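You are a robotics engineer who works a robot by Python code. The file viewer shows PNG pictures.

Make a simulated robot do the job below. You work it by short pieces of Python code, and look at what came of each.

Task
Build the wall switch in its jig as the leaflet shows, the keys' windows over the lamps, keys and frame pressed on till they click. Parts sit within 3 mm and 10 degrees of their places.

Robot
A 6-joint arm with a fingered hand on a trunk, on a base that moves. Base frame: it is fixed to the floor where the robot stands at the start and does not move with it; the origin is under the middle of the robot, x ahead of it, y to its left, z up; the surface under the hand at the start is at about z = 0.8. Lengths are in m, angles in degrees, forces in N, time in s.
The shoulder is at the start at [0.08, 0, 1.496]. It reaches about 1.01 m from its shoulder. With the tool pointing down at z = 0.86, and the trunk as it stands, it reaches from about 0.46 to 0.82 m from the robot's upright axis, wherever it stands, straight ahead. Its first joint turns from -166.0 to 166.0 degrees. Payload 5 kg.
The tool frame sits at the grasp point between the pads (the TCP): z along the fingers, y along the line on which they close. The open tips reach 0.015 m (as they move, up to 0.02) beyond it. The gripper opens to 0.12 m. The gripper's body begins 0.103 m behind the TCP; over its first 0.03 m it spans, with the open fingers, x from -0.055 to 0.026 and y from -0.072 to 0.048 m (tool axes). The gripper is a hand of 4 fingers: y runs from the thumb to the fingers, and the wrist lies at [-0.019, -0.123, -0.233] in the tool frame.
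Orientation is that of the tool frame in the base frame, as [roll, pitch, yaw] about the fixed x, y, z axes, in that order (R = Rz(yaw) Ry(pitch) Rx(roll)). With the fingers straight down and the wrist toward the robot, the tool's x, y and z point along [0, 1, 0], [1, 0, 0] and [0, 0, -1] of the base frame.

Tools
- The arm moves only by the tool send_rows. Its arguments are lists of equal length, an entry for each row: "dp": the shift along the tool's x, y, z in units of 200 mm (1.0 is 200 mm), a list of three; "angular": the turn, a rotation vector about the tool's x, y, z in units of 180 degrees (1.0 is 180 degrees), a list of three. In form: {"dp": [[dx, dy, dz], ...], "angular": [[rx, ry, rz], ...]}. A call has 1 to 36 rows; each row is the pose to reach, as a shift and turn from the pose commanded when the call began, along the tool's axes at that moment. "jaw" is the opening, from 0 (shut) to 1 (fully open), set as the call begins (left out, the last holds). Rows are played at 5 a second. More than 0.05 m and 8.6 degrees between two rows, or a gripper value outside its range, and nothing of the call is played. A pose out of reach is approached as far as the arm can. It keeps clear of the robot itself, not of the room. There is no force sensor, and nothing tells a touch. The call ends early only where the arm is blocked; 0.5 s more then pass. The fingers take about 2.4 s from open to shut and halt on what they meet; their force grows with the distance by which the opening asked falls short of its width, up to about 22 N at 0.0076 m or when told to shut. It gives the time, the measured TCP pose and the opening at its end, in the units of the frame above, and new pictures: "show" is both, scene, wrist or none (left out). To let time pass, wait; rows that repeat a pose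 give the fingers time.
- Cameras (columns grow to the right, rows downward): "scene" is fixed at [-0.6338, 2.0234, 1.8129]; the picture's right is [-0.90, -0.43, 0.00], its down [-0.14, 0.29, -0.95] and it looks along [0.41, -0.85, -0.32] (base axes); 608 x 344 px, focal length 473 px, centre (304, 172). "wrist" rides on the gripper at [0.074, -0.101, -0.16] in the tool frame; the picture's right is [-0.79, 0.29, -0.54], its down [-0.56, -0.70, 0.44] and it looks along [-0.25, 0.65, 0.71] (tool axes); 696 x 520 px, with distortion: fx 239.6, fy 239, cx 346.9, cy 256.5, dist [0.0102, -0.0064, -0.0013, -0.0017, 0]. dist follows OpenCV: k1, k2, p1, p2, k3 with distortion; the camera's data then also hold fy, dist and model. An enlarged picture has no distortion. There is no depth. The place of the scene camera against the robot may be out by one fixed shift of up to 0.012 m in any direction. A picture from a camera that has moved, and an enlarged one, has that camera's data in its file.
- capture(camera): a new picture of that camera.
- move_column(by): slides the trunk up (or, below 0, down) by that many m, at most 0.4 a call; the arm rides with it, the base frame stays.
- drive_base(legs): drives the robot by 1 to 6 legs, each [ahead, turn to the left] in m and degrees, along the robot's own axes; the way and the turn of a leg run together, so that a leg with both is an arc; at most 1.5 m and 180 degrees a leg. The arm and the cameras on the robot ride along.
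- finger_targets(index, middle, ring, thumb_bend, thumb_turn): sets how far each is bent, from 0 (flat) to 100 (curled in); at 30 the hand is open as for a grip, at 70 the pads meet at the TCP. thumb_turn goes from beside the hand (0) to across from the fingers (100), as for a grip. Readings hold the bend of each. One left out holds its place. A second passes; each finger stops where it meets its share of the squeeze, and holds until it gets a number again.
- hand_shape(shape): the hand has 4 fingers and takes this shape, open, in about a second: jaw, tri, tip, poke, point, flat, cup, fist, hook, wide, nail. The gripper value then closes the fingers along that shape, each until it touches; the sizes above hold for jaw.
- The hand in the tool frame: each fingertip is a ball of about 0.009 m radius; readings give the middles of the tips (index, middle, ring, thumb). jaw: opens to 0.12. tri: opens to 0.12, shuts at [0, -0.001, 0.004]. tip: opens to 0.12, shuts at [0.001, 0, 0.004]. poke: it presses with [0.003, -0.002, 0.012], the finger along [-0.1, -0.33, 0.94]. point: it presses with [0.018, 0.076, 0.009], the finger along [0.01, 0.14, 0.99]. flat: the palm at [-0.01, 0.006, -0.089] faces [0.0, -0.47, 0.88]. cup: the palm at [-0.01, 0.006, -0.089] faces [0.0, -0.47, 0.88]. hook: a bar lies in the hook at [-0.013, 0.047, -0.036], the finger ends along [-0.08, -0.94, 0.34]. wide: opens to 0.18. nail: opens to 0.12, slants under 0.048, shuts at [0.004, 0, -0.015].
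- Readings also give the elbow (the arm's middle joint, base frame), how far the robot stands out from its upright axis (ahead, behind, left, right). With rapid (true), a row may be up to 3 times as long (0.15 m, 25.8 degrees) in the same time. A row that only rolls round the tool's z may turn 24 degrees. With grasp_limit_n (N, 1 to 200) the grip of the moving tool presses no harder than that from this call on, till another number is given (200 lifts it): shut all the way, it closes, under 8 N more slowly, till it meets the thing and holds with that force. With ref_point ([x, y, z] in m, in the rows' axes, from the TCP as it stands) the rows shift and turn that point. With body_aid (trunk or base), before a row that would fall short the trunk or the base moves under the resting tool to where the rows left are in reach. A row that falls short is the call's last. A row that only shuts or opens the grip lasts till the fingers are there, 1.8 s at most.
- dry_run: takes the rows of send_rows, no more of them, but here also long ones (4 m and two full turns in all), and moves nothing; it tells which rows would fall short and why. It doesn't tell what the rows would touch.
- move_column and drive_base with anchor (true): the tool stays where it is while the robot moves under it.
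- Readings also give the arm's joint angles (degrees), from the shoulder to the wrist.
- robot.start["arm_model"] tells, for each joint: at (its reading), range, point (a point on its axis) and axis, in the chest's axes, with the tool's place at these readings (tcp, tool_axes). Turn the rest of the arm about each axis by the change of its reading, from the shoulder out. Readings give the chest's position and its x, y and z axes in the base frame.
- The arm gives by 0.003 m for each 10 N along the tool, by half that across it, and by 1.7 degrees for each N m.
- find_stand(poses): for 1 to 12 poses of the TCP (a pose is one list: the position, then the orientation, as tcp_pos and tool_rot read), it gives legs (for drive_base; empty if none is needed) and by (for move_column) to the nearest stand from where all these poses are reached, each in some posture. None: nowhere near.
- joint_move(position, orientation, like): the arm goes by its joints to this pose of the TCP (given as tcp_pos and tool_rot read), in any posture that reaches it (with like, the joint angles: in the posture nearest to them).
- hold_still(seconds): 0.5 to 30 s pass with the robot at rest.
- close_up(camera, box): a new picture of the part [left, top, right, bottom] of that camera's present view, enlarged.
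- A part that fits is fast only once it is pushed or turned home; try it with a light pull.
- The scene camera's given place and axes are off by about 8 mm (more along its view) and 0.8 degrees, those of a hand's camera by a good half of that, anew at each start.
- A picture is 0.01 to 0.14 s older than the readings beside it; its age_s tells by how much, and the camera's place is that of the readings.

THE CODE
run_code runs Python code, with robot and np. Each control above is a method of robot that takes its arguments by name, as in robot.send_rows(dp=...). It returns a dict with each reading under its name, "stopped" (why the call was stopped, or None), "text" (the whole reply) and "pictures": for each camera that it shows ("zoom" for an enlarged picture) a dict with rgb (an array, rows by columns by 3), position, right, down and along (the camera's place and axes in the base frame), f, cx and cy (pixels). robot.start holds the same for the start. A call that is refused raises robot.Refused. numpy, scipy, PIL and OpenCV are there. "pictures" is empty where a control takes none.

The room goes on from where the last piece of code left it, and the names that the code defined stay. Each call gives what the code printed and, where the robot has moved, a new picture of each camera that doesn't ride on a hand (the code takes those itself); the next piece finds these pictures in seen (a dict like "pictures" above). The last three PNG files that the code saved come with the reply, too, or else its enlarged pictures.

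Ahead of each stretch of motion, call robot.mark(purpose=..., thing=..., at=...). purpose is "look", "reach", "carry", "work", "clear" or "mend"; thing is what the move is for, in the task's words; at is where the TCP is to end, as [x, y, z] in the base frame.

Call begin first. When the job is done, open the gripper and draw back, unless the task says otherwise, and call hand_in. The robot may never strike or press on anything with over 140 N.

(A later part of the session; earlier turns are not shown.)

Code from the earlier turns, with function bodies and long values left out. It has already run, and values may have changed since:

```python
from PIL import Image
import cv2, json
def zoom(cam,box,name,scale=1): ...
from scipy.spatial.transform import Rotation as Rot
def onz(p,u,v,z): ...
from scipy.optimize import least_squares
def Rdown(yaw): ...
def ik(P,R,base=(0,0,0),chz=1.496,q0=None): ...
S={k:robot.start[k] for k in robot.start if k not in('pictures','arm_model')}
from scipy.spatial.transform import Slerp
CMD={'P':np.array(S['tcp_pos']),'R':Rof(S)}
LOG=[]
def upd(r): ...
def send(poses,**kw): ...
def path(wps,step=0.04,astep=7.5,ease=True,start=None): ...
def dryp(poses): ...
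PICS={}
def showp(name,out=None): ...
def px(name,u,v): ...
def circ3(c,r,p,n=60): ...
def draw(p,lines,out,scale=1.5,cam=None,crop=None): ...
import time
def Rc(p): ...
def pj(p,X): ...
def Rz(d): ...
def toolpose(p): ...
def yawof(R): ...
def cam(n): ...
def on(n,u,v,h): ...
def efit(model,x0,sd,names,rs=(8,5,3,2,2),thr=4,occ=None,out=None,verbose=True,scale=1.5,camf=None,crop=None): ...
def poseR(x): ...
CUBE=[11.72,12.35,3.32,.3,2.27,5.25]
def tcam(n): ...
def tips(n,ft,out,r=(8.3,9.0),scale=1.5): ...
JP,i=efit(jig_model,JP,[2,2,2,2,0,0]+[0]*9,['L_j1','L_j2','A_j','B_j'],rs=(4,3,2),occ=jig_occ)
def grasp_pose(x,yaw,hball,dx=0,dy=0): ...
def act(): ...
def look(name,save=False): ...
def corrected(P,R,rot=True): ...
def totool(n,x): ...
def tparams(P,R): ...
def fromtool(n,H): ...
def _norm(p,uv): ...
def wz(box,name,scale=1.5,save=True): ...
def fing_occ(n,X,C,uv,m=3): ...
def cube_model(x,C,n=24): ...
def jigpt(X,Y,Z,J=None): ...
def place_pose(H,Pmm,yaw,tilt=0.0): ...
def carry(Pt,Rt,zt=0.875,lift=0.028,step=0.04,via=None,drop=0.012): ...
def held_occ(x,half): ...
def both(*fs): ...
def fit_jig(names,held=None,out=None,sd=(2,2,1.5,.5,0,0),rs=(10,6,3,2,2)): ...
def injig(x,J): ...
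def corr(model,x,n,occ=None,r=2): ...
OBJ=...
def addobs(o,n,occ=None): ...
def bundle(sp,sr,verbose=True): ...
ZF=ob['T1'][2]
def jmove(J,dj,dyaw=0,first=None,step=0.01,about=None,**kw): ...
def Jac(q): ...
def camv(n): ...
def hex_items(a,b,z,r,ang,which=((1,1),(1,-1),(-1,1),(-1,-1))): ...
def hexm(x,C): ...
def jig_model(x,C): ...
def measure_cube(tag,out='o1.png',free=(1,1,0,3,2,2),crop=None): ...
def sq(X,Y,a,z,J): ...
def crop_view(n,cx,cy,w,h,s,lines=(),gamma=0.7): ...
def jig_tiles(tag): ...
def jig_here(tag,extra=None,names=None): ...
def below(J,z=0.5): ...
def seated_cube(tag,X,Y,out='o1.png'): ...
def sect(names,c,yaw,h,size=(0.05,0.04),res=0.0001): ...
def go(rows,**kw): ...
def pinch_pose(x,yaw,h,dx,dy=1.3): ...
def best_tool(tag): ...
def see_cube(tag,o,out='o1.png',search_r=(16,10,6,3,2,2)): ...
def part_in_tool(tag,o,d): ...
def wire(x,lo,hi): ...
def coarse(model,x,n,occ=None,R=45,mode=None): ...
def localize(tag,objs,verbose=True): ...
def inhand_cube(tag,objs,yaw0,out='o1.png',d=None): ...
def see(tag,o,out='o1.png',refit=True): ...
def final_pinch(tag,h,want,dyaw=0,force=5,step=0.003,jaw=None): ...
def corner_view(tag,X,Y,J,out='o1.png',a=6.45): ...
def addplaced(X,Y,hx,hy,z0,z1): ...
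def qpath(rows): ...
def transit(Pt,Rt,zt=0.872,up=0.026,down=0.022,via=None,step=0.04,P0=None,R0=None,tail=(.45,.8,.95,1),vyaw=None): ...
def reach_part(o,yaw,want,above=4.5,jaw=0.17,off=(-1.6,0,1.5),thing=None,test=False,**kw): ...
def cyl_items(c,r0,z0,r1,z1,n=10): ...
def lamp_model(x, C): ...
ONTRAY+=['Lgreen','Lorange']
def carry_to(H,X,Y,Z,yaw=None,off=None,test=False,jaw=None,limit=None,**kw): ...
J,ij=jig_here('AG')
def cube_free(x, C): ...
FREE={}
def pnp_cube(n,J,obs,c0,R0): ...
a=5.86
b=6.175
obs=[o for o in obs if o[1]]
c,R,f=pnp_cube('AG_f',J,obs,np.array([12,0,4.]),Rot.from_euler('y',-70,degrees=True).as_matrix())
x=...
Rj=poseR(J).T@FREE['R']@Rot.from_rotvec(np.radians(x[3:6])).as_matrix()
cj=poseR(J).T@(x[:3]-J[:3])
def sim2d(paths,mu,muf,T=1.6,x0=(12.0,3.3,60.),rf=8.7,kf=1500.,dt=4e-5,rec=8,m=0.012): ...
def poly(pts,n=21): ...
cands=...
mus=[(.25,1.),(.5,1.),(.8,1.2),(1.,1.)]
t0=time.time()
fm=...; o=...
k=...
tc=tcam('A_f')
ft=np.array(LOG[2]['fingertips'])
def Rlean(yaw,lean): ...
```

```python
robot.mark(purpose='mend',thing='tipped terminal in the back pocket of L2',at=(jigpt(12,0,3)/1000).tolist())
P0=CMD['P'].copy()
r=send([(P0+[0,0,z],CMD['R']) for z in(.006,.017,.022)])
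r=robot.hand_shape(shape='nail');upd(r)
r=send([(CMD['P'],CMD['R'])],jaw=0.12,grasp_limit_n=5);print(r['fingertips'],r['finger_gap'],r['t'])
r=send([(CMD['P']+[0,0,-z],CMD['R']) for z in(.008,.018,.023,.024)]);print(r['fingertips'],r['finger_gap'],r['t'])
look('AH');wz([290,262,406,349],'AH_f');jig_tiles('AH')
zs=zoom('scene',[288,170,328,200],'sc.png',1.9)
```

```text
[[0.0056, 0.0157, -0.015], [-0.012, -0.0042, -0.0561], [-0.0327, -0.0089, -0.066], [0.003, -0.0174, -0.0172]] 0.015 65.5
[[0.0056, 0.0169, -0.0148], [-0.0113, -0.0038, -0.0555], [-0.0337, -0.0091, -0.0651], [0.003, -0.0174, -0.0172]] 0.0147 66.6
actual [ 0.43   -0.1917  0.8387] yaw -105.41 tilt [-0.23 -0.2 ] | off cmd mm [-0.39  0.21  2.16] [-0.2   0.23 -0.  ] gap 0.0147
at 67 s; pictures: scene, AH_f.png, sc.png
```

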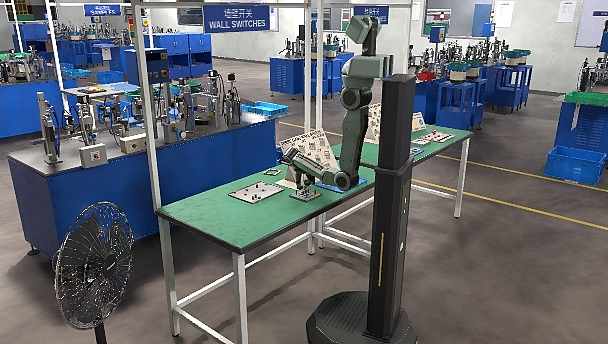

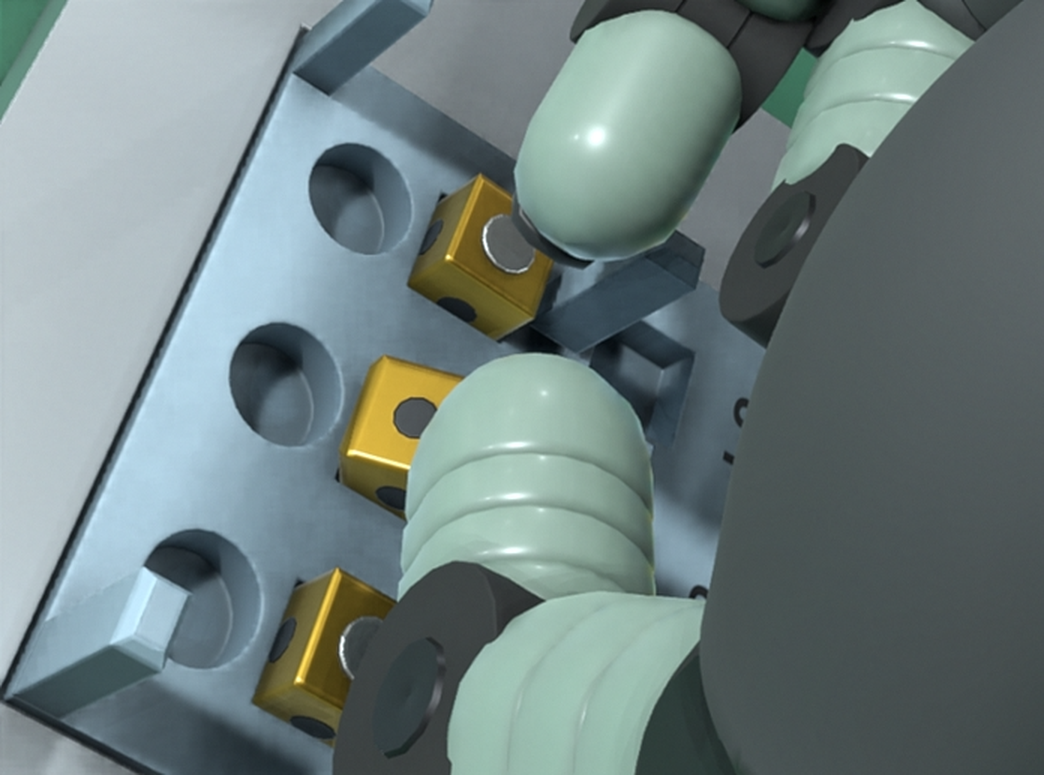

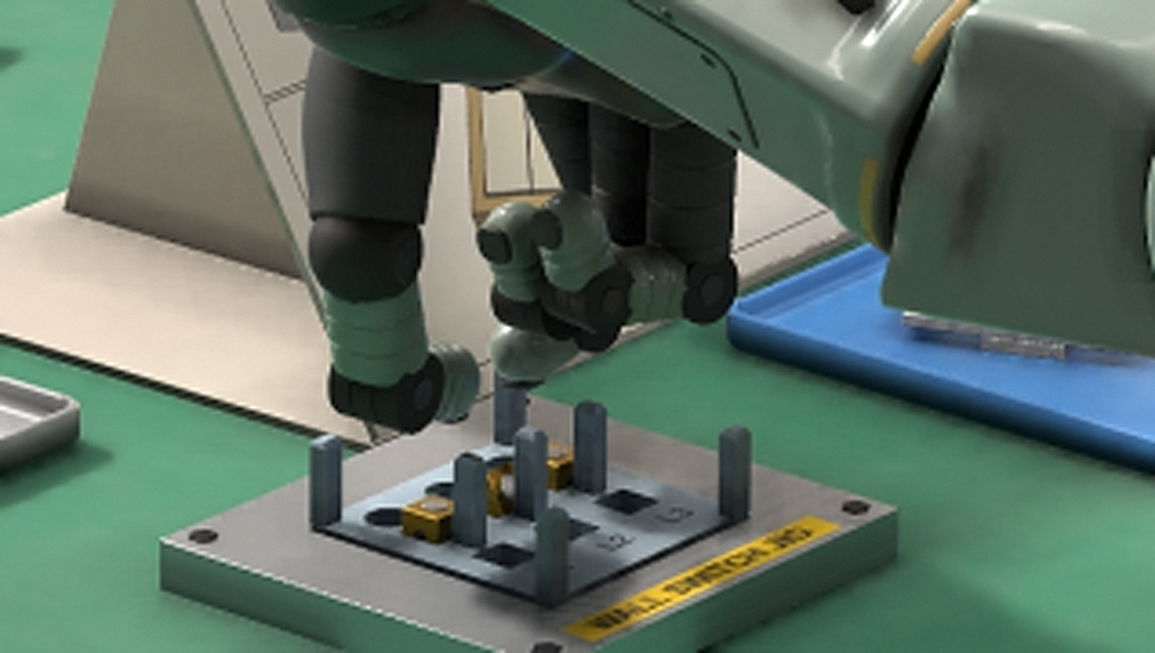

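```python
J,ij=jig_here('AH',names=['AH_j','AH_j2']);P_,R_=toolpose(PICS['AH']);TJ=poseR(J).T@(P_*1000-J[:3]);RJ=poseR(J).T@R_
print('tool in jig',TJ.round(2),'seen-cmd',(poseR(JP)@TJ+JP[:3]-CMD['P']*1000).round(2),ij['inl'])
def scene_align(zs,obs,s):
    c=dict(zs)
    for it in range(2):
        e=np.array([(np.array(uv)+.5)/s-.5-pj(c,jigpt(*X)/1000)[0] for X,uv in obs]);c['cx']+=e[:,0].mean();c['cy']+=e[:,1].mean()
    print('scene res',(e*s).round(1).tolist());return c
sc=scene_align(zs,[((56.7,61.8,-1.4),(203,536)),((-56.7,-61.8,-1.4),(855,507)),((0,23.92,24),(468,456)),((0,0,24),(529,429)),((0,-23.92,24),(590,404)),((37.3,36.5,23.2),(324,438)),((-37.3,-36.5,23.2),(735,429))],1.9)
SC0=(sc['cx']-zs['cx'])/zs['f'],(sc['cy']-zs['cy'])/zs['f'];print(SC0)
def tool2base(v): return jigpt(*(TJ+RJ@np.array(v,float)))/1000
ft=np.array(S['fingertips'])*1000
zs2=zoom('scene',[296,179,314,192],'sc.png',1);sc2=dict(zs2);sc2['cx']+=SC0[0]*zs2['f'];sc2['cy']+=SC0[1]*zs2['f'];print(zs2['f'])
L=[(circ3(tool2base(ft[0]),.0087,sc2),(255,0,0)),(circ3(tool2base(ft[3]),.0095,sc2),(255,0,0))]
tc=tcam('AH_f')
for z,col in((-9,(0,255,255)),(-7,(0,255,0)),(-5,(255,255,0))):
    e=[onz(tc,*px('AH_f',*uv),z/1000)*1000 for uv in((513,218),(580,267))];print(z,np.round(e,1));L.append(([tool2base(k) for k in e],col))
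draw(zs2,L,'o1.png',cam=sc2,scale=1.8)
```

```text
tool in jig [13.91 -2.59 20.45] seen-cmd [-1.92 -0.37  1.49] 0.8296943231441049
scene res [[-0.7, -1.7], [1.9, 0.6], [-1.0, -0.3], [-0.7, -0.7], [0.4, 0.5], [-1.6, -0.2], [1.8, 1.9]]
(np.float64(0.0009256423878389945), np.float64(-0.012175609690341366))
7561.1
-9 [[ 8.   8.8 -9. ]
 [-0.4  8.3 -9. ]]
-7 [[ 7.2 10.2 -7. ]
 [-1.3  9.7 -7. ]]
-5 [[ 6.3 11.6 -5. ]
 [-2.2 11.1 -5. ]]
at 67 s; pictures: sc.png, o1.png
```

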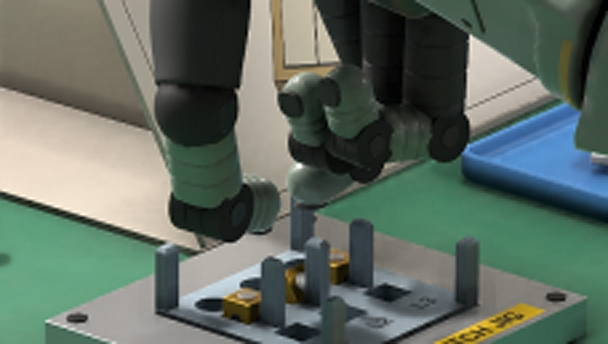

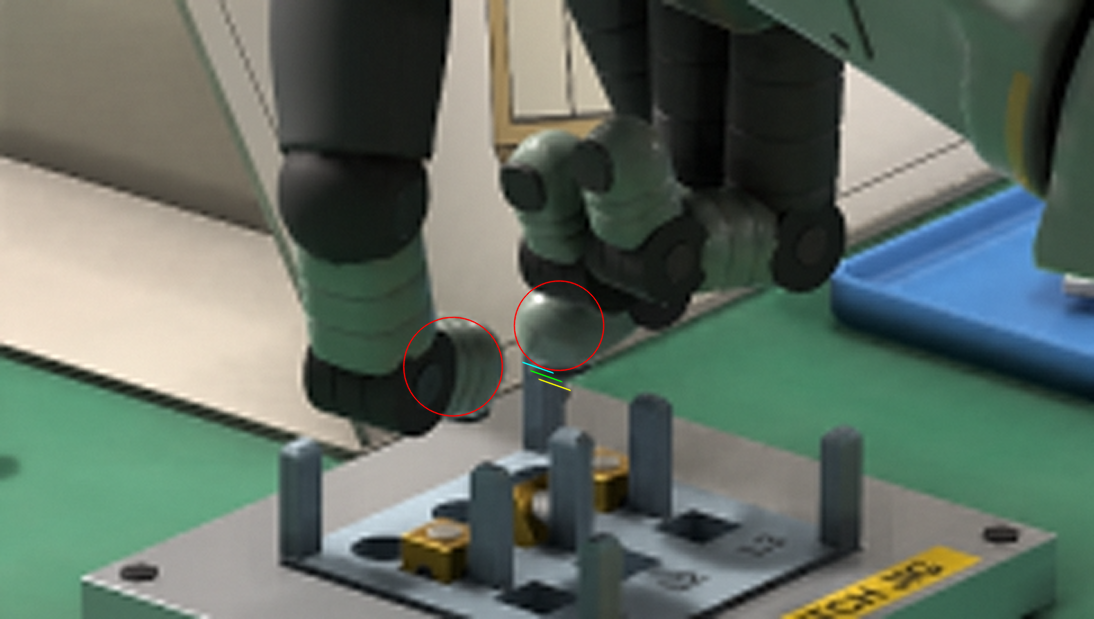

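```python
def tool_in_jig(tag,extra=None,names=None):
    look(tag);wz([290,262,406,349],tag+'_f',save=False);jig_tiles(tag)
    J,ij=jig_here(tag,extra,names=names or [tag+'_j',tag+'_j2']);P_,R_=toolpose(PICS[tag]);TJ=poseR(J).T@(P_*1000-J[:3])
    print('tool in jig',TJ.round(2),'yaw %.1f'%(yawof(R_)-J[3]+90),'seen-cmd',(poseR(JP)@TJ+JP[:3]-CMD['P']*1000).round(2),'inl %.2f n %d'%(ij['inl'],ij['n']),S['fingertips'][0],S['fingertips'][3]);return J,TJ
r=jmove(J,np.array([12.3,0.1,1.9])-TJ,first=1.5,step=0.005)
J,TJ=tool_in_jig('AI');showp('AI_f')
zs2=zoom('scene',[296,181,314,194],'sc.png',1.6)
```

```text
actual [ 0.4295 -0.1868  0.8197] yaw -105.45 tilt [-0.12 -0.2 ] | off cmd mm [-0.06  2.06  1.73] [-0.2   0.12 -0.05] gap 0.0147
tool in jig [12.84  0.22  1.88] yaw -0.7 seen-cmd [-1.38 -0.39  1.47] inl 0.77 n 201 [0.0056, 0.0169, -0.0148] [0.003, -0.0174, -0.0172]
at 68 s; pictures: scene, AI_f.png, sc.png
```

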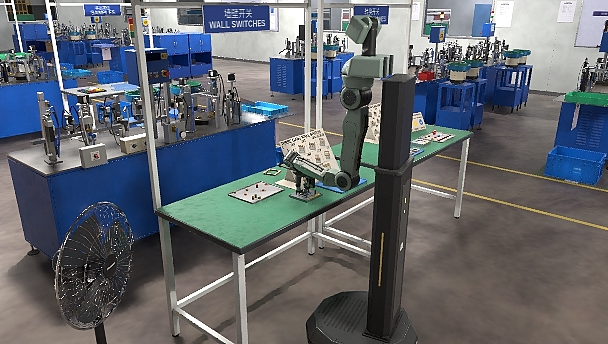

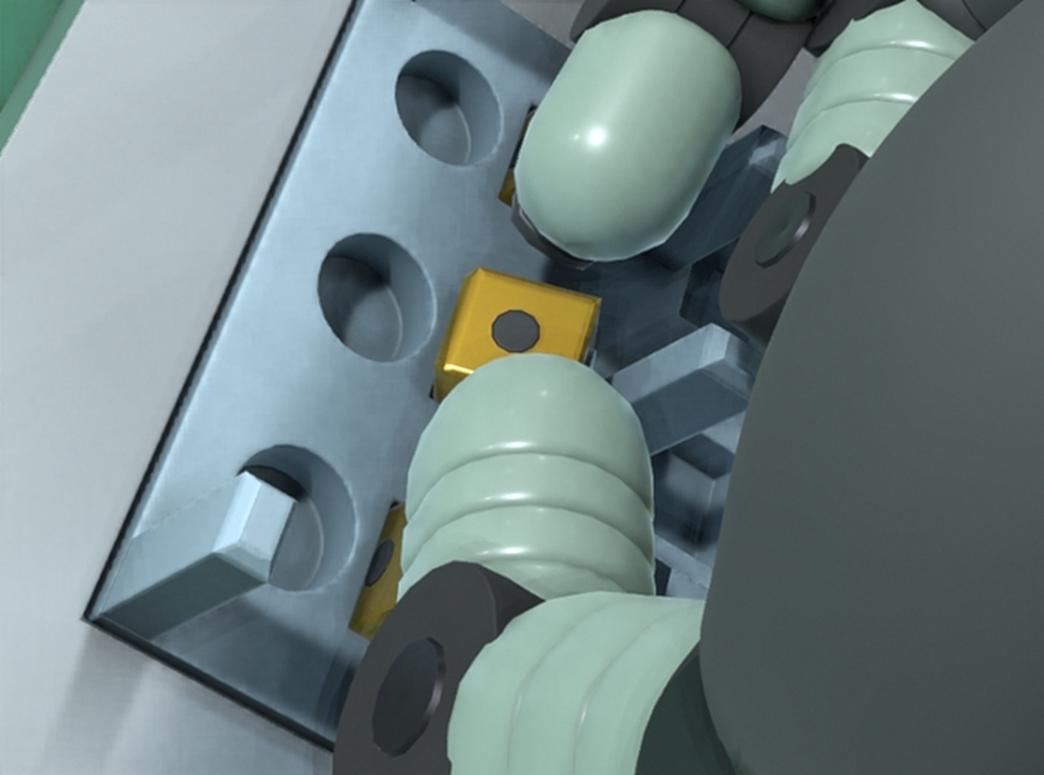

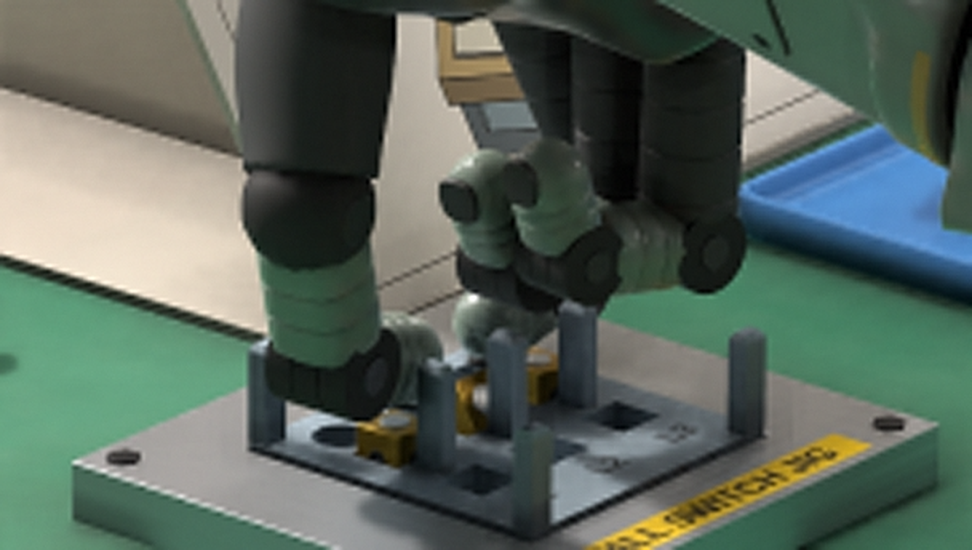

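```python
r=send([(CMD['P']+[0,0,-.0004],CMD['R'])],jaw=0,grasp_limit_n=5);print(r['finger_gap'],r['t'])
if r['finger_gap']>0.012: r=send([(CMD['P'],CMD['R'])]*3);print(r['finger_gap'],r['t'])
J,TJ=tool_in_jig('AJ');showp('AJ_f')
zs2=zoom('scene',[296,181,314,194],'sc.png',1.6)
```

```text
0.0071 69.1
actual [ 0.4291 -0.187   0.8199] yaw -105.45 tilt [-0.12 -0.19] | off cmd mm [-0.46  1.89  2.32] [-0.19  0.12 -0.05] gap 0.0071
tool in jig [12.54  0.07  2.28] yaw -0.7 seen-cmd [-1.71 -0.45  2.27] inl 0.78 n 196 [0.004, 0.0121, -0.0145] [0.0036, -0.0141, -0.0171]
at 69 s; pictures: scene, AJ_f.png, sc.png
```

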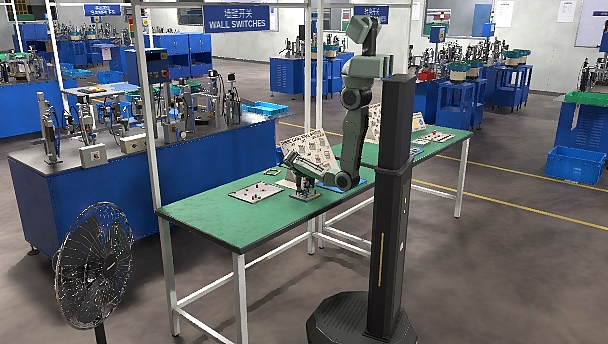

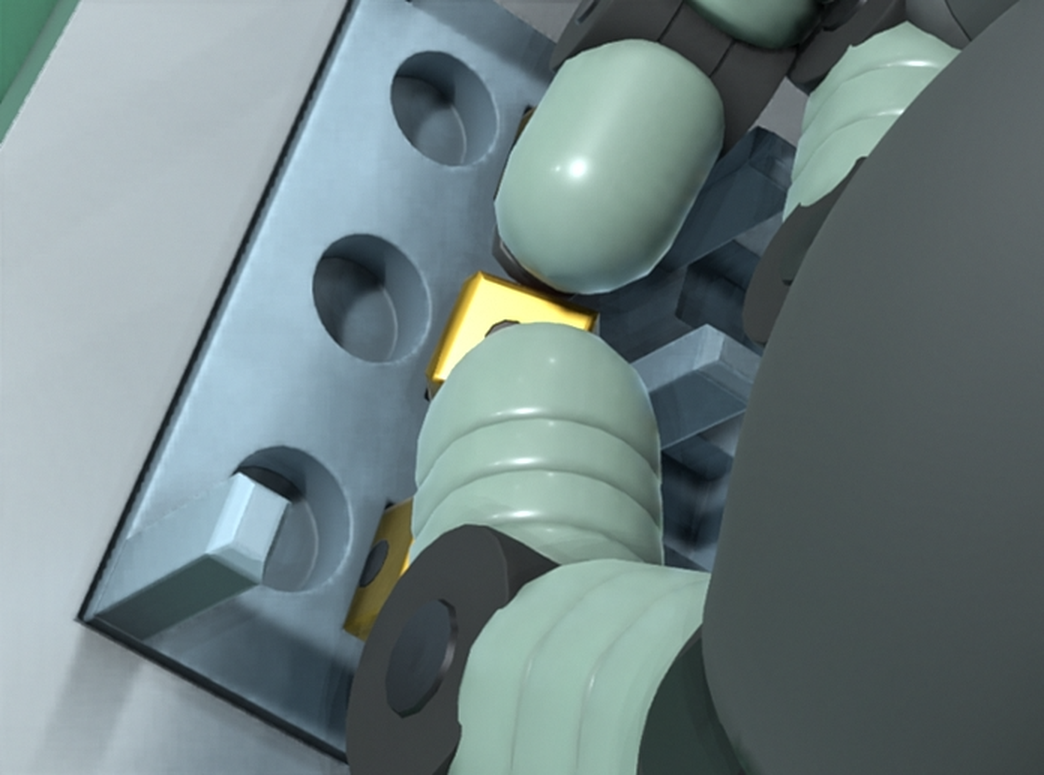

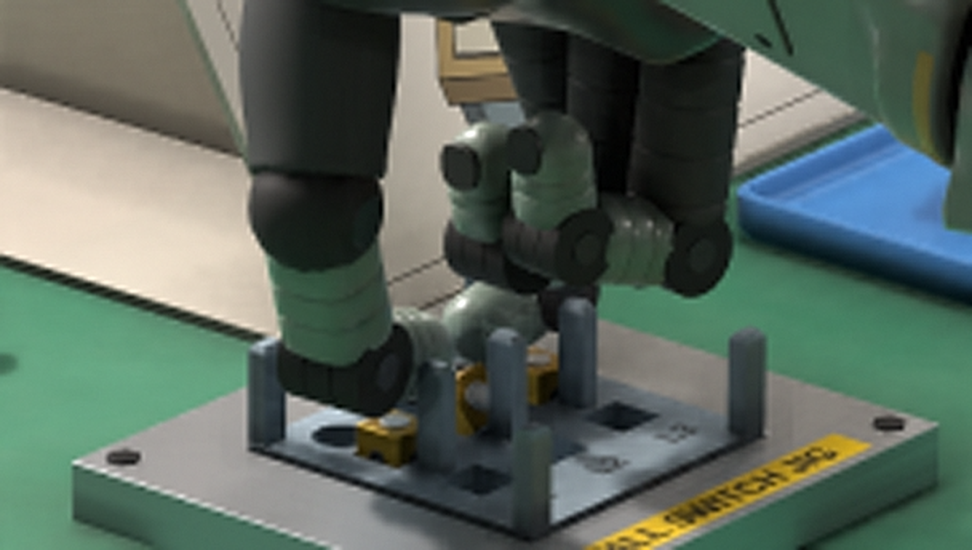

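```python
P0=CMD['P'].copy()
r=send([(P0+[0,0,z],CMD['R']) for z in(.002,.005,.008)]);print(r['finger_gap'],r['t'],r['fingertips'])
J,TJ=tool_in_jig('AK');showp('AK_f')
zs2=zoom('scene',[296,181,314,194],'sc.png',1.6)
```

```text
0.0066 70.2 [[0.004, 0.0121, -0.0145], [-0.0108, -0.0037, -0.0673], [-0.0322, -0.007, -0.0762], [0.0036, -0.0141, -0.0171]]
actual [ 0.4303 -0.1879  0.827 ] yaw -105.47 tilt [-0.16 -0.14] | off cmd mm [0.8  0.96 1.42] [-0.14  0.16 -0.06] gap 0.0066
tool in jig [12.88  0.52  9.37] yaw -0.6 seen-cmd [-1.27 -0.11  1.36] inl 0.86 n 224 [0.004, 0.0121, -0.0145] [0.0036, -0.0141, -0.0171]
at 70 s; pictures: scene, AK_f.png, sc.png
```

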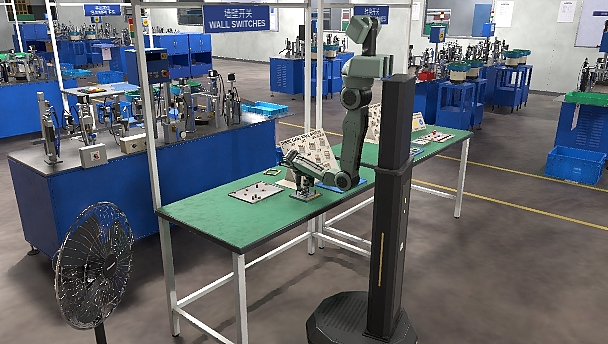

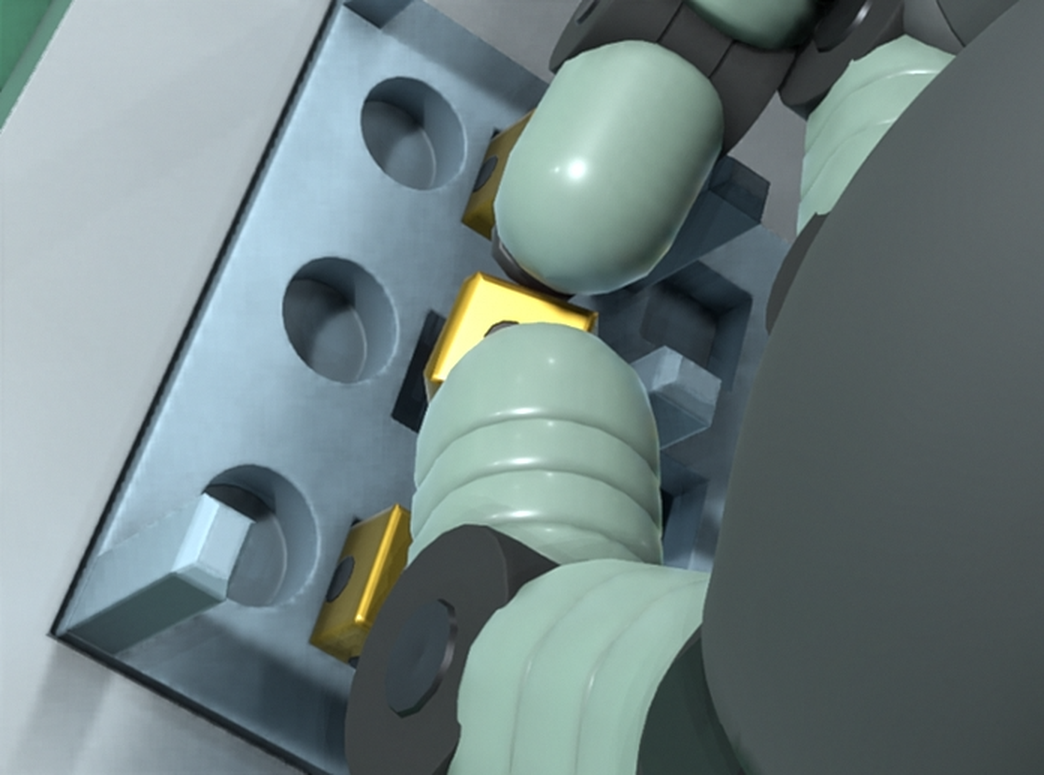

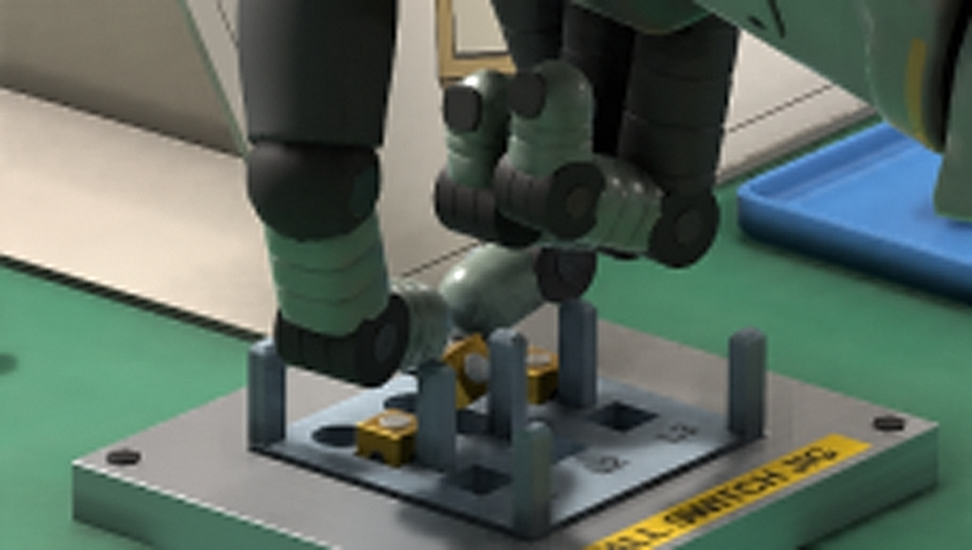

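```python
_pn=np.array([(411,560),(414,470),(428,410),(455,368),(490,338),(520,322),(565,324),(605,338),(640,375),(660,430),(663,560),(712,572),(715,430),(760,250),(900,0),(1500,-200),(1500,1100),(345,1100),(345,700),(370,610)],float)
NP_=_norm(PICS['AK_f'],(_pn+.5)/1.5-.5);NP0=_norm(PICS['AK_f'],pj(tcam('AK_f'),np.array(S['fingertips'][3])))[0]
_pi=np.array([(497,200),(492,240),(500,268),(530,283),(570,297),(610,292),(660,270),(700,200),(722,130),(800,0),(570,0),(550,70),(520,130)],float)
NI_=_norm(PICS['AK_f'],(_pi+.5)/1.5-.5);NI0=_norm(PICS['AK_f'],pj(tcam('AK_f'),np.array(S['fingertips'][0])))[0]
tip_occ=fing_occ
def nail_occ(n,X,C,uv,m=3):
    p=PICS[n];ft=np.array(p.get('ft',S['fingertips']));o=np.zeros(len(uv),bool)
    for PL,P0_,k in((NP_,NP0,3),(NI_,NI0,0)):
        poly_=((PL+_norm(p,pj(tcam(n),ft[k]))[0]-P0_)*p['f']+[p['cx'],p['cy']]).astype(np.float32)
        o|=np.array([cv2.pointPolygonTest(poly_,(float(a_),float(b_)),True)>-(m if k else 1) for a_,b_ in uv])
    return o
def fing_occ(n,X,C,uv):
    ft=PICS[n].get('ft',S['fingertips']);return nail_occ(n,X,C,uv) if ft[3][2]<-.008 else tip_occ(n,X,C,uv)
a=5.86;b=6.175
for n,J_,obs,c0 in(('AI_f',None,[((a,-a,-b),(477,266)),((a,-a,b),(602,299)),((a,a,-b),(441,371)),((a,0,-.92),(515,331))],[12,.4,3.4]),('AK_f',J,[((a,-a,-b),(476,270)),((a,-a,b),(600,314)),((a,a,-b),(428,380))],[12.4,.5,10.5])):
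    if J_ is None: J_=jig_here('AI',names=['AI_j','AI_j2'])[0]
    c,R,f=pnp_cube(n,J_,obs,np.array(c0,float),Rot.from_euler('y',-58,degrees=True).as_matrix());print(c.round(2),np.degrees(Rot.from_matrix(R).as_rotvec()).round(1),f.round(1))
FREE['R']=poseR(J)@R
x,i=efit(cube_free,np.r_[jigpt(*c,J),0,0,0],[1,1,.7,8,8,8],['AK_f'],occ=nail_occ,rs=(4,3,2,2),out='o1.png',scale=3,crop=90)
Rj=poseR(J).T@FREE['R']@Rot.from_rotvec(np.radians(x[3:6])).as_matrix();cj=poseR(J).T@(x[:3]-J[:3]);print(cj,np.degrees(Rot.from_matrix(Rj).as_rotvec()).round(1))
sc2=dict(zs2);sc2['cx']+=SC0[0]*zs2['f'];sc2['cy']+=SC0[1]*zs2['f']
xx=tparams(jigpt(*cj),np.eye(3))
V=lambda i_,j_,k_:jigpt(*(cj+Rj@[i_*a,j_*a,k_*b]))/1000
L=[([V(1,1,k),V(1,-1,k),V(-1,-1,k),V(-1,1,k),V(1,1,k)],(255,0,0)) for k in(1,-1)]+[([V(i_,j_,1),V(i_,j_,-1)],(255,0,0)) for i_ in(1,-1) for j_ in(1,-1)]
draw(zs2,L,'o2.png',cam=sc2,scale=4,crop=(950,700,1450,1150))
```

```text
[12.39  1.11  4.89] [ -0.9 -58.4   2. ] [ 0.3 -0.  -0.  -0.2  0.6 -0.2 -0.9  0.5  0.1  0.2  0.5]
[13.17  2.68 13.23] [-10.6 -57.6   6.8] [ 0.5 -0.1 -0.9  0.1  0.4  0.   0.3  0.7  0.9]
fit [ 432.   -186.04  831.      0.31   -1.8     3.75] n 72/78 inl 0.83 med 0.19 sd [0.26 0.25 0.45 0.32 0.89 1.77]
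[13.9967  2.7693 13.3881] [-12.2 -59.   10.6]
at 70 s; pictures: o1.png, o2.png
```

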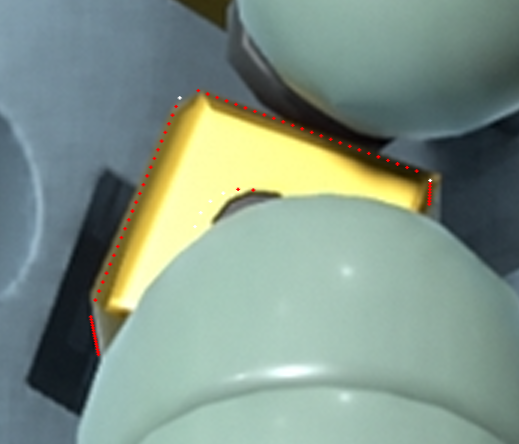

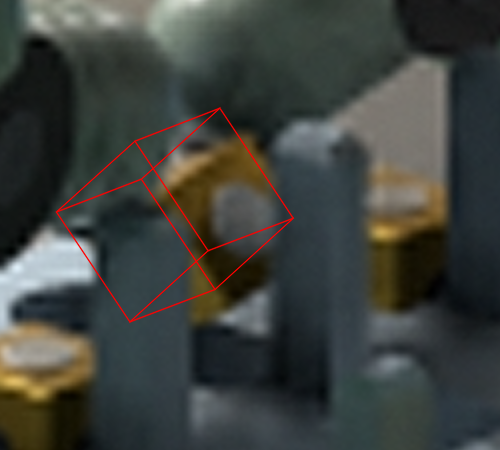

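```python
so=[((0,0,b+.3),(240,215)),((a,-a,b),(250,135)),((a,a,b),(160,190))]
obs=[((a,-a,-b),(476,270)),((a,-a,b),(600,314)),((a,a,-b),(428,380))]
def f(x):
    R=poseR(J)@Rot.from_rotvec(x[3:]).as_matrix()@Rot.from_euler('y',-58,degrees=True).as_matrix()
    o=[(pj(cam('AK_f'),(jigpt(*x[:3],J)+R@np.array(p_))/1000)[0]-px('AK_f',*uv))/1.5 for p_,uv in obs]
    o+=[(pj(sc2,(jigpt(*x[:3])+R@np.array(p_))/1000)[0]-((np.array(uv)+[950,700]+.5)/4-.5))/2 for p_,uv in so]
    return np.concatenate(o)
s=least_squares(f,np.r_[12,0,10,0,0,0]);cj=s.x[:3];Rj=Rot.from_rotvec(s.x[3:]).as_matrix()@Rot.from_euler('y',-58,degrees=True).as_matrix()
print(cj.round(2),np.degrees(Rot.from_matrix(Rj).as_rotvec()).round(1),s.fun.round(1));print('axis z',Rj[:,2].round(2),'axis y',Rj[:,1].round(2))
P_,R_=toolpose(PICS['AK']);Hc=(R_.T@(jigpt(*cj,J)-P_*1000),R_.T@poseR(J)@Rj);print('centre in tool',Hc[0].round(2))
for yaw,ln in((-100,25),(-100,30)):
    R=Rlean(yaw,ln);Rc_=R@Hc[1];low=min((R@(Hc[0]+Hc[1]@[i_*a,j_*a,k_*b]))[2] for i_ in(1,-1) for j_ in(1,-1) for k_ in(1,-1))
    print(ln,'tilt',np.degrees(np.arccos(Rc_[2,2])).round(1),'lowest rel TCP',low.round(2),ik((0.625,-0.105,(ZF-low)/1000),R,chz=1.421,q0=S['joint angles'])[:2])
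```

```text
[12.44  1.62 11.48] [-10.  -58.2   6.3] [ 0.4  0.3 -1.   0.2  0.7 -0.4  0.   0.3 -0.5 -0.7  0.2  0.2]
axis z [-0.85  0.09  0.52] axis y [-0.01  0.98 -0.2 ]
centre in tool [-0.46 -1.09 -2.12]
25 tilt 34.3 lowest rel TCP -7.11 (array([ -0.177 ,  53.5848,   0.    ,  11.9242, -32.3489, -95.4447,  97.3467]), np.float64(1.8973616438518555))
30 tilt 29.3 lowest rel TCP -6.96 (array([  0.119 ,  53.7608,   0.    ,  11.9243, -31.9856, -97.5523,  94.3666]), np.float64(16.93118992702652))
at 70 s; pictures: none, as the robot has not moved
```

```python
Rt=Rlean(-78,28)@Rot.from_euler('x',6,degrees=True).as_matrix();Rc_=Rt@Hc[1]
cs_=np.array([Rt@(Hc[0]+Hc[1]@[i_*a,j_*a,k_*b]) for i_ in(1,-1) for j_ in(1,-1) for k_ in(1,-1)])
print('up in cube axes',Rc_[2].round(2),'lowest',np.sort(cs_[:,2])[:3].round(1))
low=cs_[:,2].min();Pt=np.array([616,-108,ZF-low+2.0])/1000-np.array([-1.5,0,1.0])/1000
P0=CMD['P'].copy();R0=CMD['R'];sl=Slerp([0,1],Rot.from_matrix([R0,Rt]));Z=np.array([0,0,1.])
rows=[(P0+Z*z,R0) for z in(.007,.016,.026)]
rows+=path([(np.array([0.465,-0.175,0.858]),sl(.1).as_matrix()),(np.array([0.54,-0.14,0.853]),sl(.55).as_matrix()),(Pt+Z*.016+[-.01,0,.008],sl(.95).as_matrix()),(Pt+Z*.014,Rt)],step=0.03,astep=6.5,start=rows[-1])
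rows+=[(Pt+Z*z,Rt) for z in(.007,.002,0)]
print(np.c_[[a_ for a_,b_ in rows],qpath(rows)].round(3));print(dryp(rows)[:100])
```

```text
up in cube axes [ 0.51 -0.07  0.86] lowest [-6.5 -5.7 -0.6]
[[   0.43    -0.189    0.833   10.166   -1.041  106.319  -38.405 -105.273   84.748    0.   ]
 [   0.43    -0.189    0.842   10.166   -0.831  107.618  -38.673 -106.453   83.771    0.   ]
 [   0.43    -0.189    0.852   10.166   -0.559  109.026  -38.997 -107.762   82.668    0.   ]
 [   0.445   -0.183    0.855    8.984    1.882  106.98   -39.259 -109.1     81.672    0.   ]
 [   0.473   -0.172    0.858    6.985    6.386  102.078  -39.511 -110.757   79.588    0.   ]
 [   0.5     -0.159    0.857    5.146   11.355   95.413  -39.569 -111.775   75.861    0.   ]
 [   0.527   -0.146    0.854    3.436   16.433   87.771  -39.388 -112.026   72.616    0.   ]
 [   0.555   -0.132    0.851    1.79    21.775   78.993  -38.962 -111.516   70.01     0.   ]
 [   0.583   -0.116    0.846    0.053   27.675   68.342  -38.196 -109.972   68.421    0.   ]
 [   0.608   -0.108    0.838   -0.745   34.208   55.24   -37.335 -106.343   67.179    0.   ]
 [   0.617   -0.108    0.828   -0.757   37.289   47.854  -36.835 -103.244   68.015    0.   ]
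 [   0.617   -0.108    0.821   -0.757   37.647   45.999  -36.634 -102.044   68.933    0.   ]
 [   0.617   -0.108    0.816   -0.757   37.943   44.594  -36.498 -101.153   69.608    0.   ]
 [   0.617   -0.108    0.814   -0.757   38.071   44.011  -36.446 -100.788   69.883    0.   ]]
every row is in reach
fingertips at the last pose, as now bent (base frame): [[0.63, -0.118, 0.824],
at 70 s; pictures: scene
```

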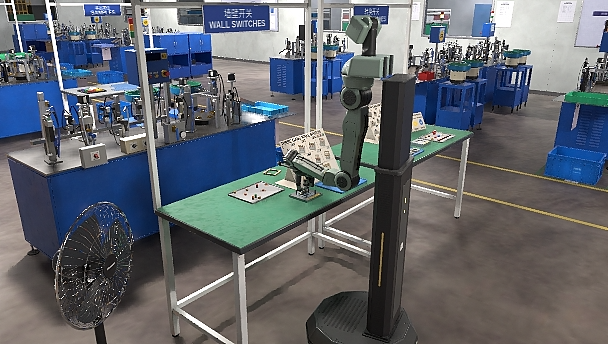

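```python
robot.mark(purpose='mend',thing='tipped terminal, stood upright on the tray',at=Pt.tolist())
r=send(rows);print(r['fingertips'][0],r['fingertips'][3],r['finger_gap'])
look('AL',True);d=localize('AL',ONTRAY);wz([290,262,406,349],'AL_f')
P_,R_=toolpose(PICS['AL']);print('lowest above floor',min((P_*1000+d+R_@(Hc[0]+Hc[1]@[i_*a,j_*a,k_*b]))[2] for i_ in(1,-1) for j_ in(1,-1) for k_ in(1,-1))-ZF)
zs2=zoom('scene',[258,176,282,196],'sc.png',1.6)
```

```text
[0.004, 0.0121, -0.0145] [0.0036, -0.0141, -0.0171] 0.0066
actual [ 0.616  -0.1071  0.8161] yaw -80.49 tilt [-27.72   0.13] | off cmd mm [-1.54  0.92  1.88] [0.01 0.35 0.37] gap 0.0066
localize [('T1', [-1.24, -0.21]), ('T4', [0.14, -0.08]), ('T5', [0.1, 0.43]), ('Lgreen', [-0.85, 0.18]), ('Lorange', [-0.9, 0.37])] d [ 0.18 -0.54 -0.93] sd [0.08 0.08 0.12] res [ 0.18  0.44 -0.28 -0.21  0.08 -0.28 -0.01  0.01  0.03  0.03] seen-cmd [-1.36  0.38  0.96]
lowest above floor 1.9745719422080583
at 73 s; pictures: scene, AL.png, AL_f.png, sc.png
```

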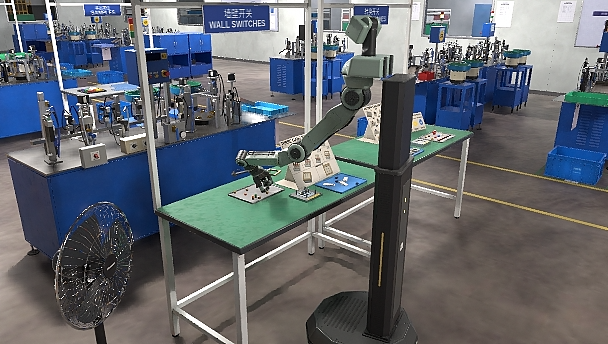

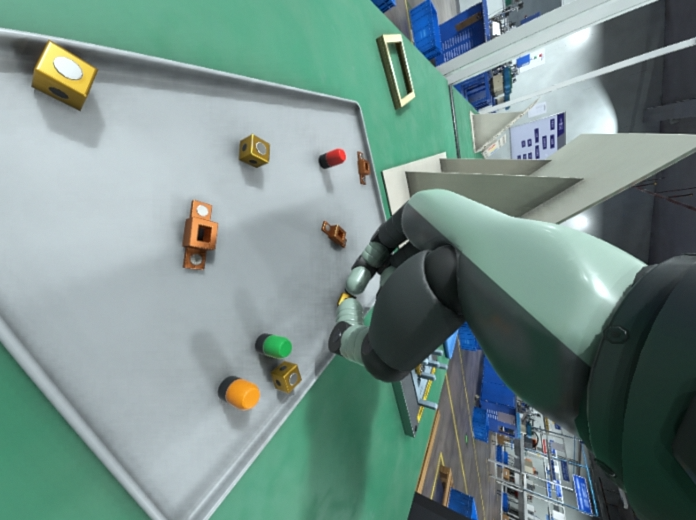

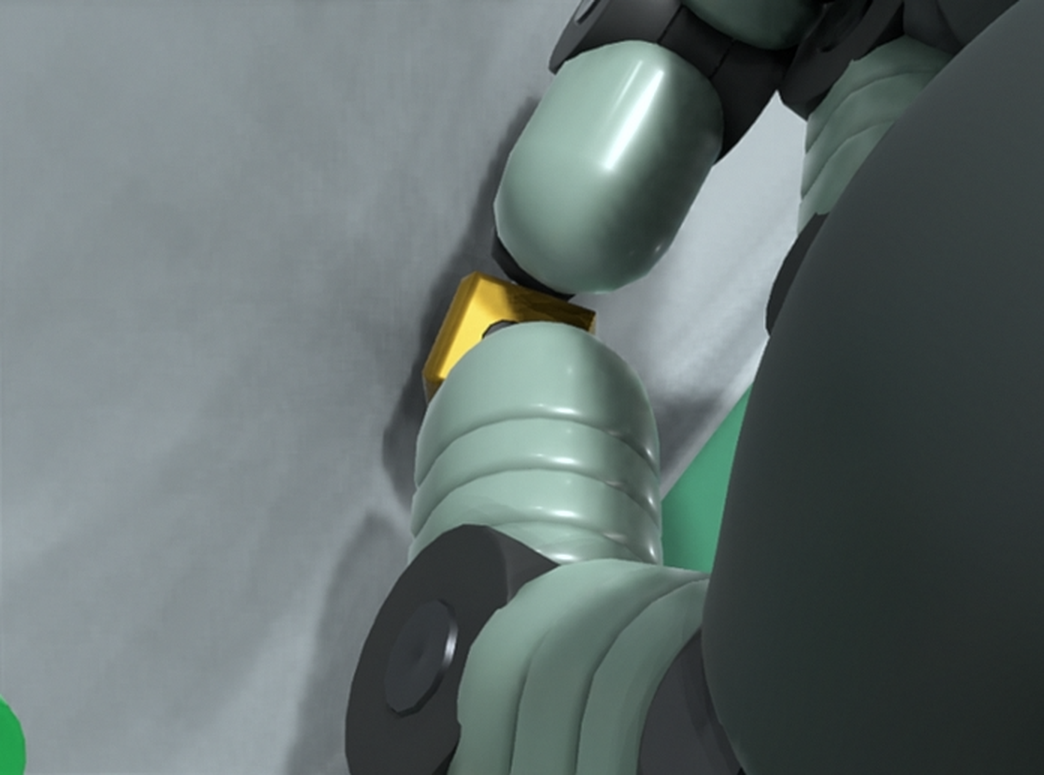

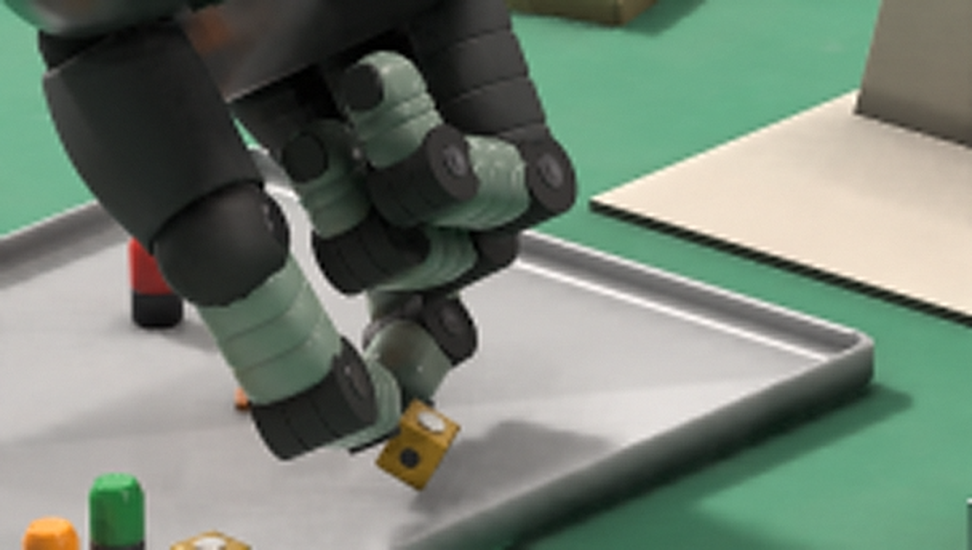

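```python
P0=CMD['P'].copy()
r=send([(P0-Z*z,CMD['R']) for z in(.002,.003)]);print(((r['tcp_pos']-CMD['P'])*1000).round(1),r['fingertips'][0],r['fingertips'][3])
r=send([(CMD['P'],CMD['R'])],jaw=0.13);print(r['fingertips'][0],r['fingertips'][3],r['finger_gap'])
look('AM');d=localize('AM',ONTRAY);wz([290,262,406,349],'AM_f')
zs2=zoom('scene',[258,176,282,196],'sc.png',1.6)
```

```text
[-0.9  0.2  1.2] [0.004, 0.0121, -0.0145] [0.0036, -0.0141, -0.0171]
[0.0039, 0.0166, -0.0136] [0.0033, -0.0186, -0.0164] 0.0162
actual [ 0.6176 -0.1061  0.8123] yaw -80.56 tilt [-27.6    0.09] | off cmd mm [0.07 1.92 1.06] [-0.08  0.21  0.29] gap 0.0162
localize [('T1', [1.3, 1.21]), ('T4', [1.82, 1.33]), ('T5', [2.42, 0.5]), ('Lgreen', [1.42, 1.54]), ('Lorange', [1.42, 1.61])] d [-1.94 -1.53 -0.63] sd [0.08 0.08 0.11] res [ 0.02  0.09  0.14 -0.39 -0.23  0.75  0.03 -0.27  0.03 -0.19] seen-cmd [-1.87  0.4   0.43]
at 76 s; pictures: scene, AM_f.png, sc.png
```

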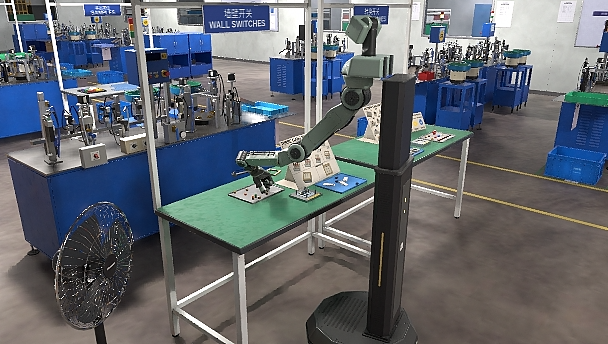

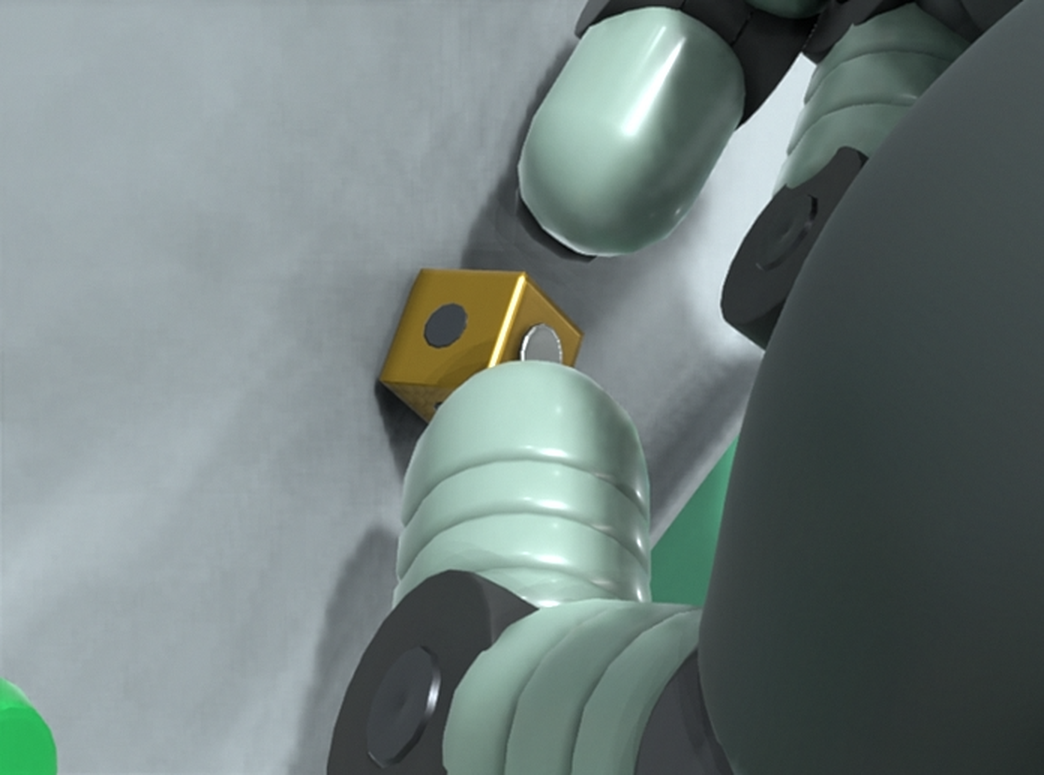

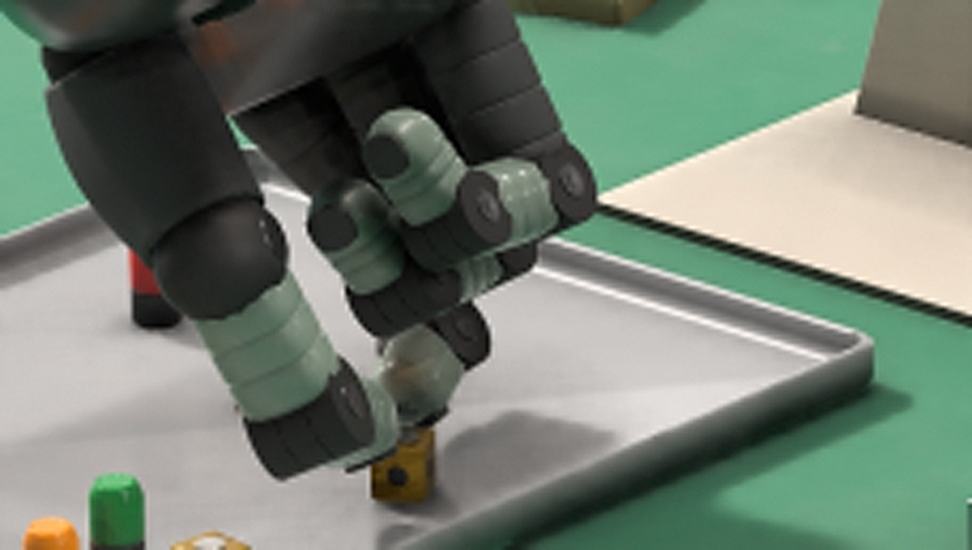

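```python
zt=(ZF-d[2])/1000
A_=on('AM_f',422,268,zt)*1000;B_=on('AM_f',379,379,zt)*1000;yw=np.degrees(np.arctan2(*(A_-B_)[1::-1]));print(yw,np.linalg.norm(A_-B_))
x=np.r_[(A_+B_)/2-Rz(yw)@[0,5.86,0],yw,0,0,CUBE]
x,i=efit(cube_model,x,[2,2,0,6,0,0]+[0]*6,['AM_f'],occ=fing_occ,rs=(6,4,3,2,2))
OBJ['T3']=np.r_[x[:3]+d,x[3]];print(OBJ['T3'])
zs3=zoom('scene',[263,187,273,196],'sc.png',1);sc3=dict(zs3);sc3['cx']+=SC0[0]*zs3['f'];sc3['cy']+=SC0[1]*zs3['f']
P_,R_=toolpose(PICS['AM']);tb=lambda v:(P_*1000+d+R_@np.array(v,float))/1000;tc=tcam('AM_f')
L=wire(np.r_[OBJ['T3'],0,0],[-5.86,-5.86,0],[5.86,5.86,12.35]);ft=np.array(S['fingertips'])*1000
for z,col in((-8,(0,255,255)),(-6,(0,255,0)),(-4,(255,255,0))):
    e=[onz(tc,*px('AM_f',*uv),z/1000)*1000 for uv in((519,215),(588,262))];print(z,np.round(e,1));L.append(([tb(k) for k in e],col))
    L.append(([tb([ft[3][0]+s_,ft[3][1]+7,z]) for s_ in(-5,5)],col))
draw(zs3,L,'o1.png',cam=sc3,scale=1.8);Image.open('sc.png').resize((1094,619),Image.LANCZOS).save('sc.png')
```

```text
-74.36914278675722 11.99311401360189
fit [ 621.81 -103.08  807.37  -73.23    0.      0.     11.72   12.35    3.32    0.3     2.27    5.25] n 144/147 inl 0.76 med 0.36 sd [0.02 0.02 0.   0.31 0.   0.   0.   0.   0.   0.   0.   0.  ]
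[ 619.8719 -104.6029  806.7378  -73.2276]
-8 [[ 7.1 10.2 -8. ]
 [-1.5 10.  -8. ]]
-6 [[ 6.2 11.6 -6. ]
 [-2.4 11.5 -6. ]]
-4 [[ 5.4 13.1 -4. ]
 [-3.4 12.9 -4. ]]
at 76 s; pictures: o1.png, sc.png
```

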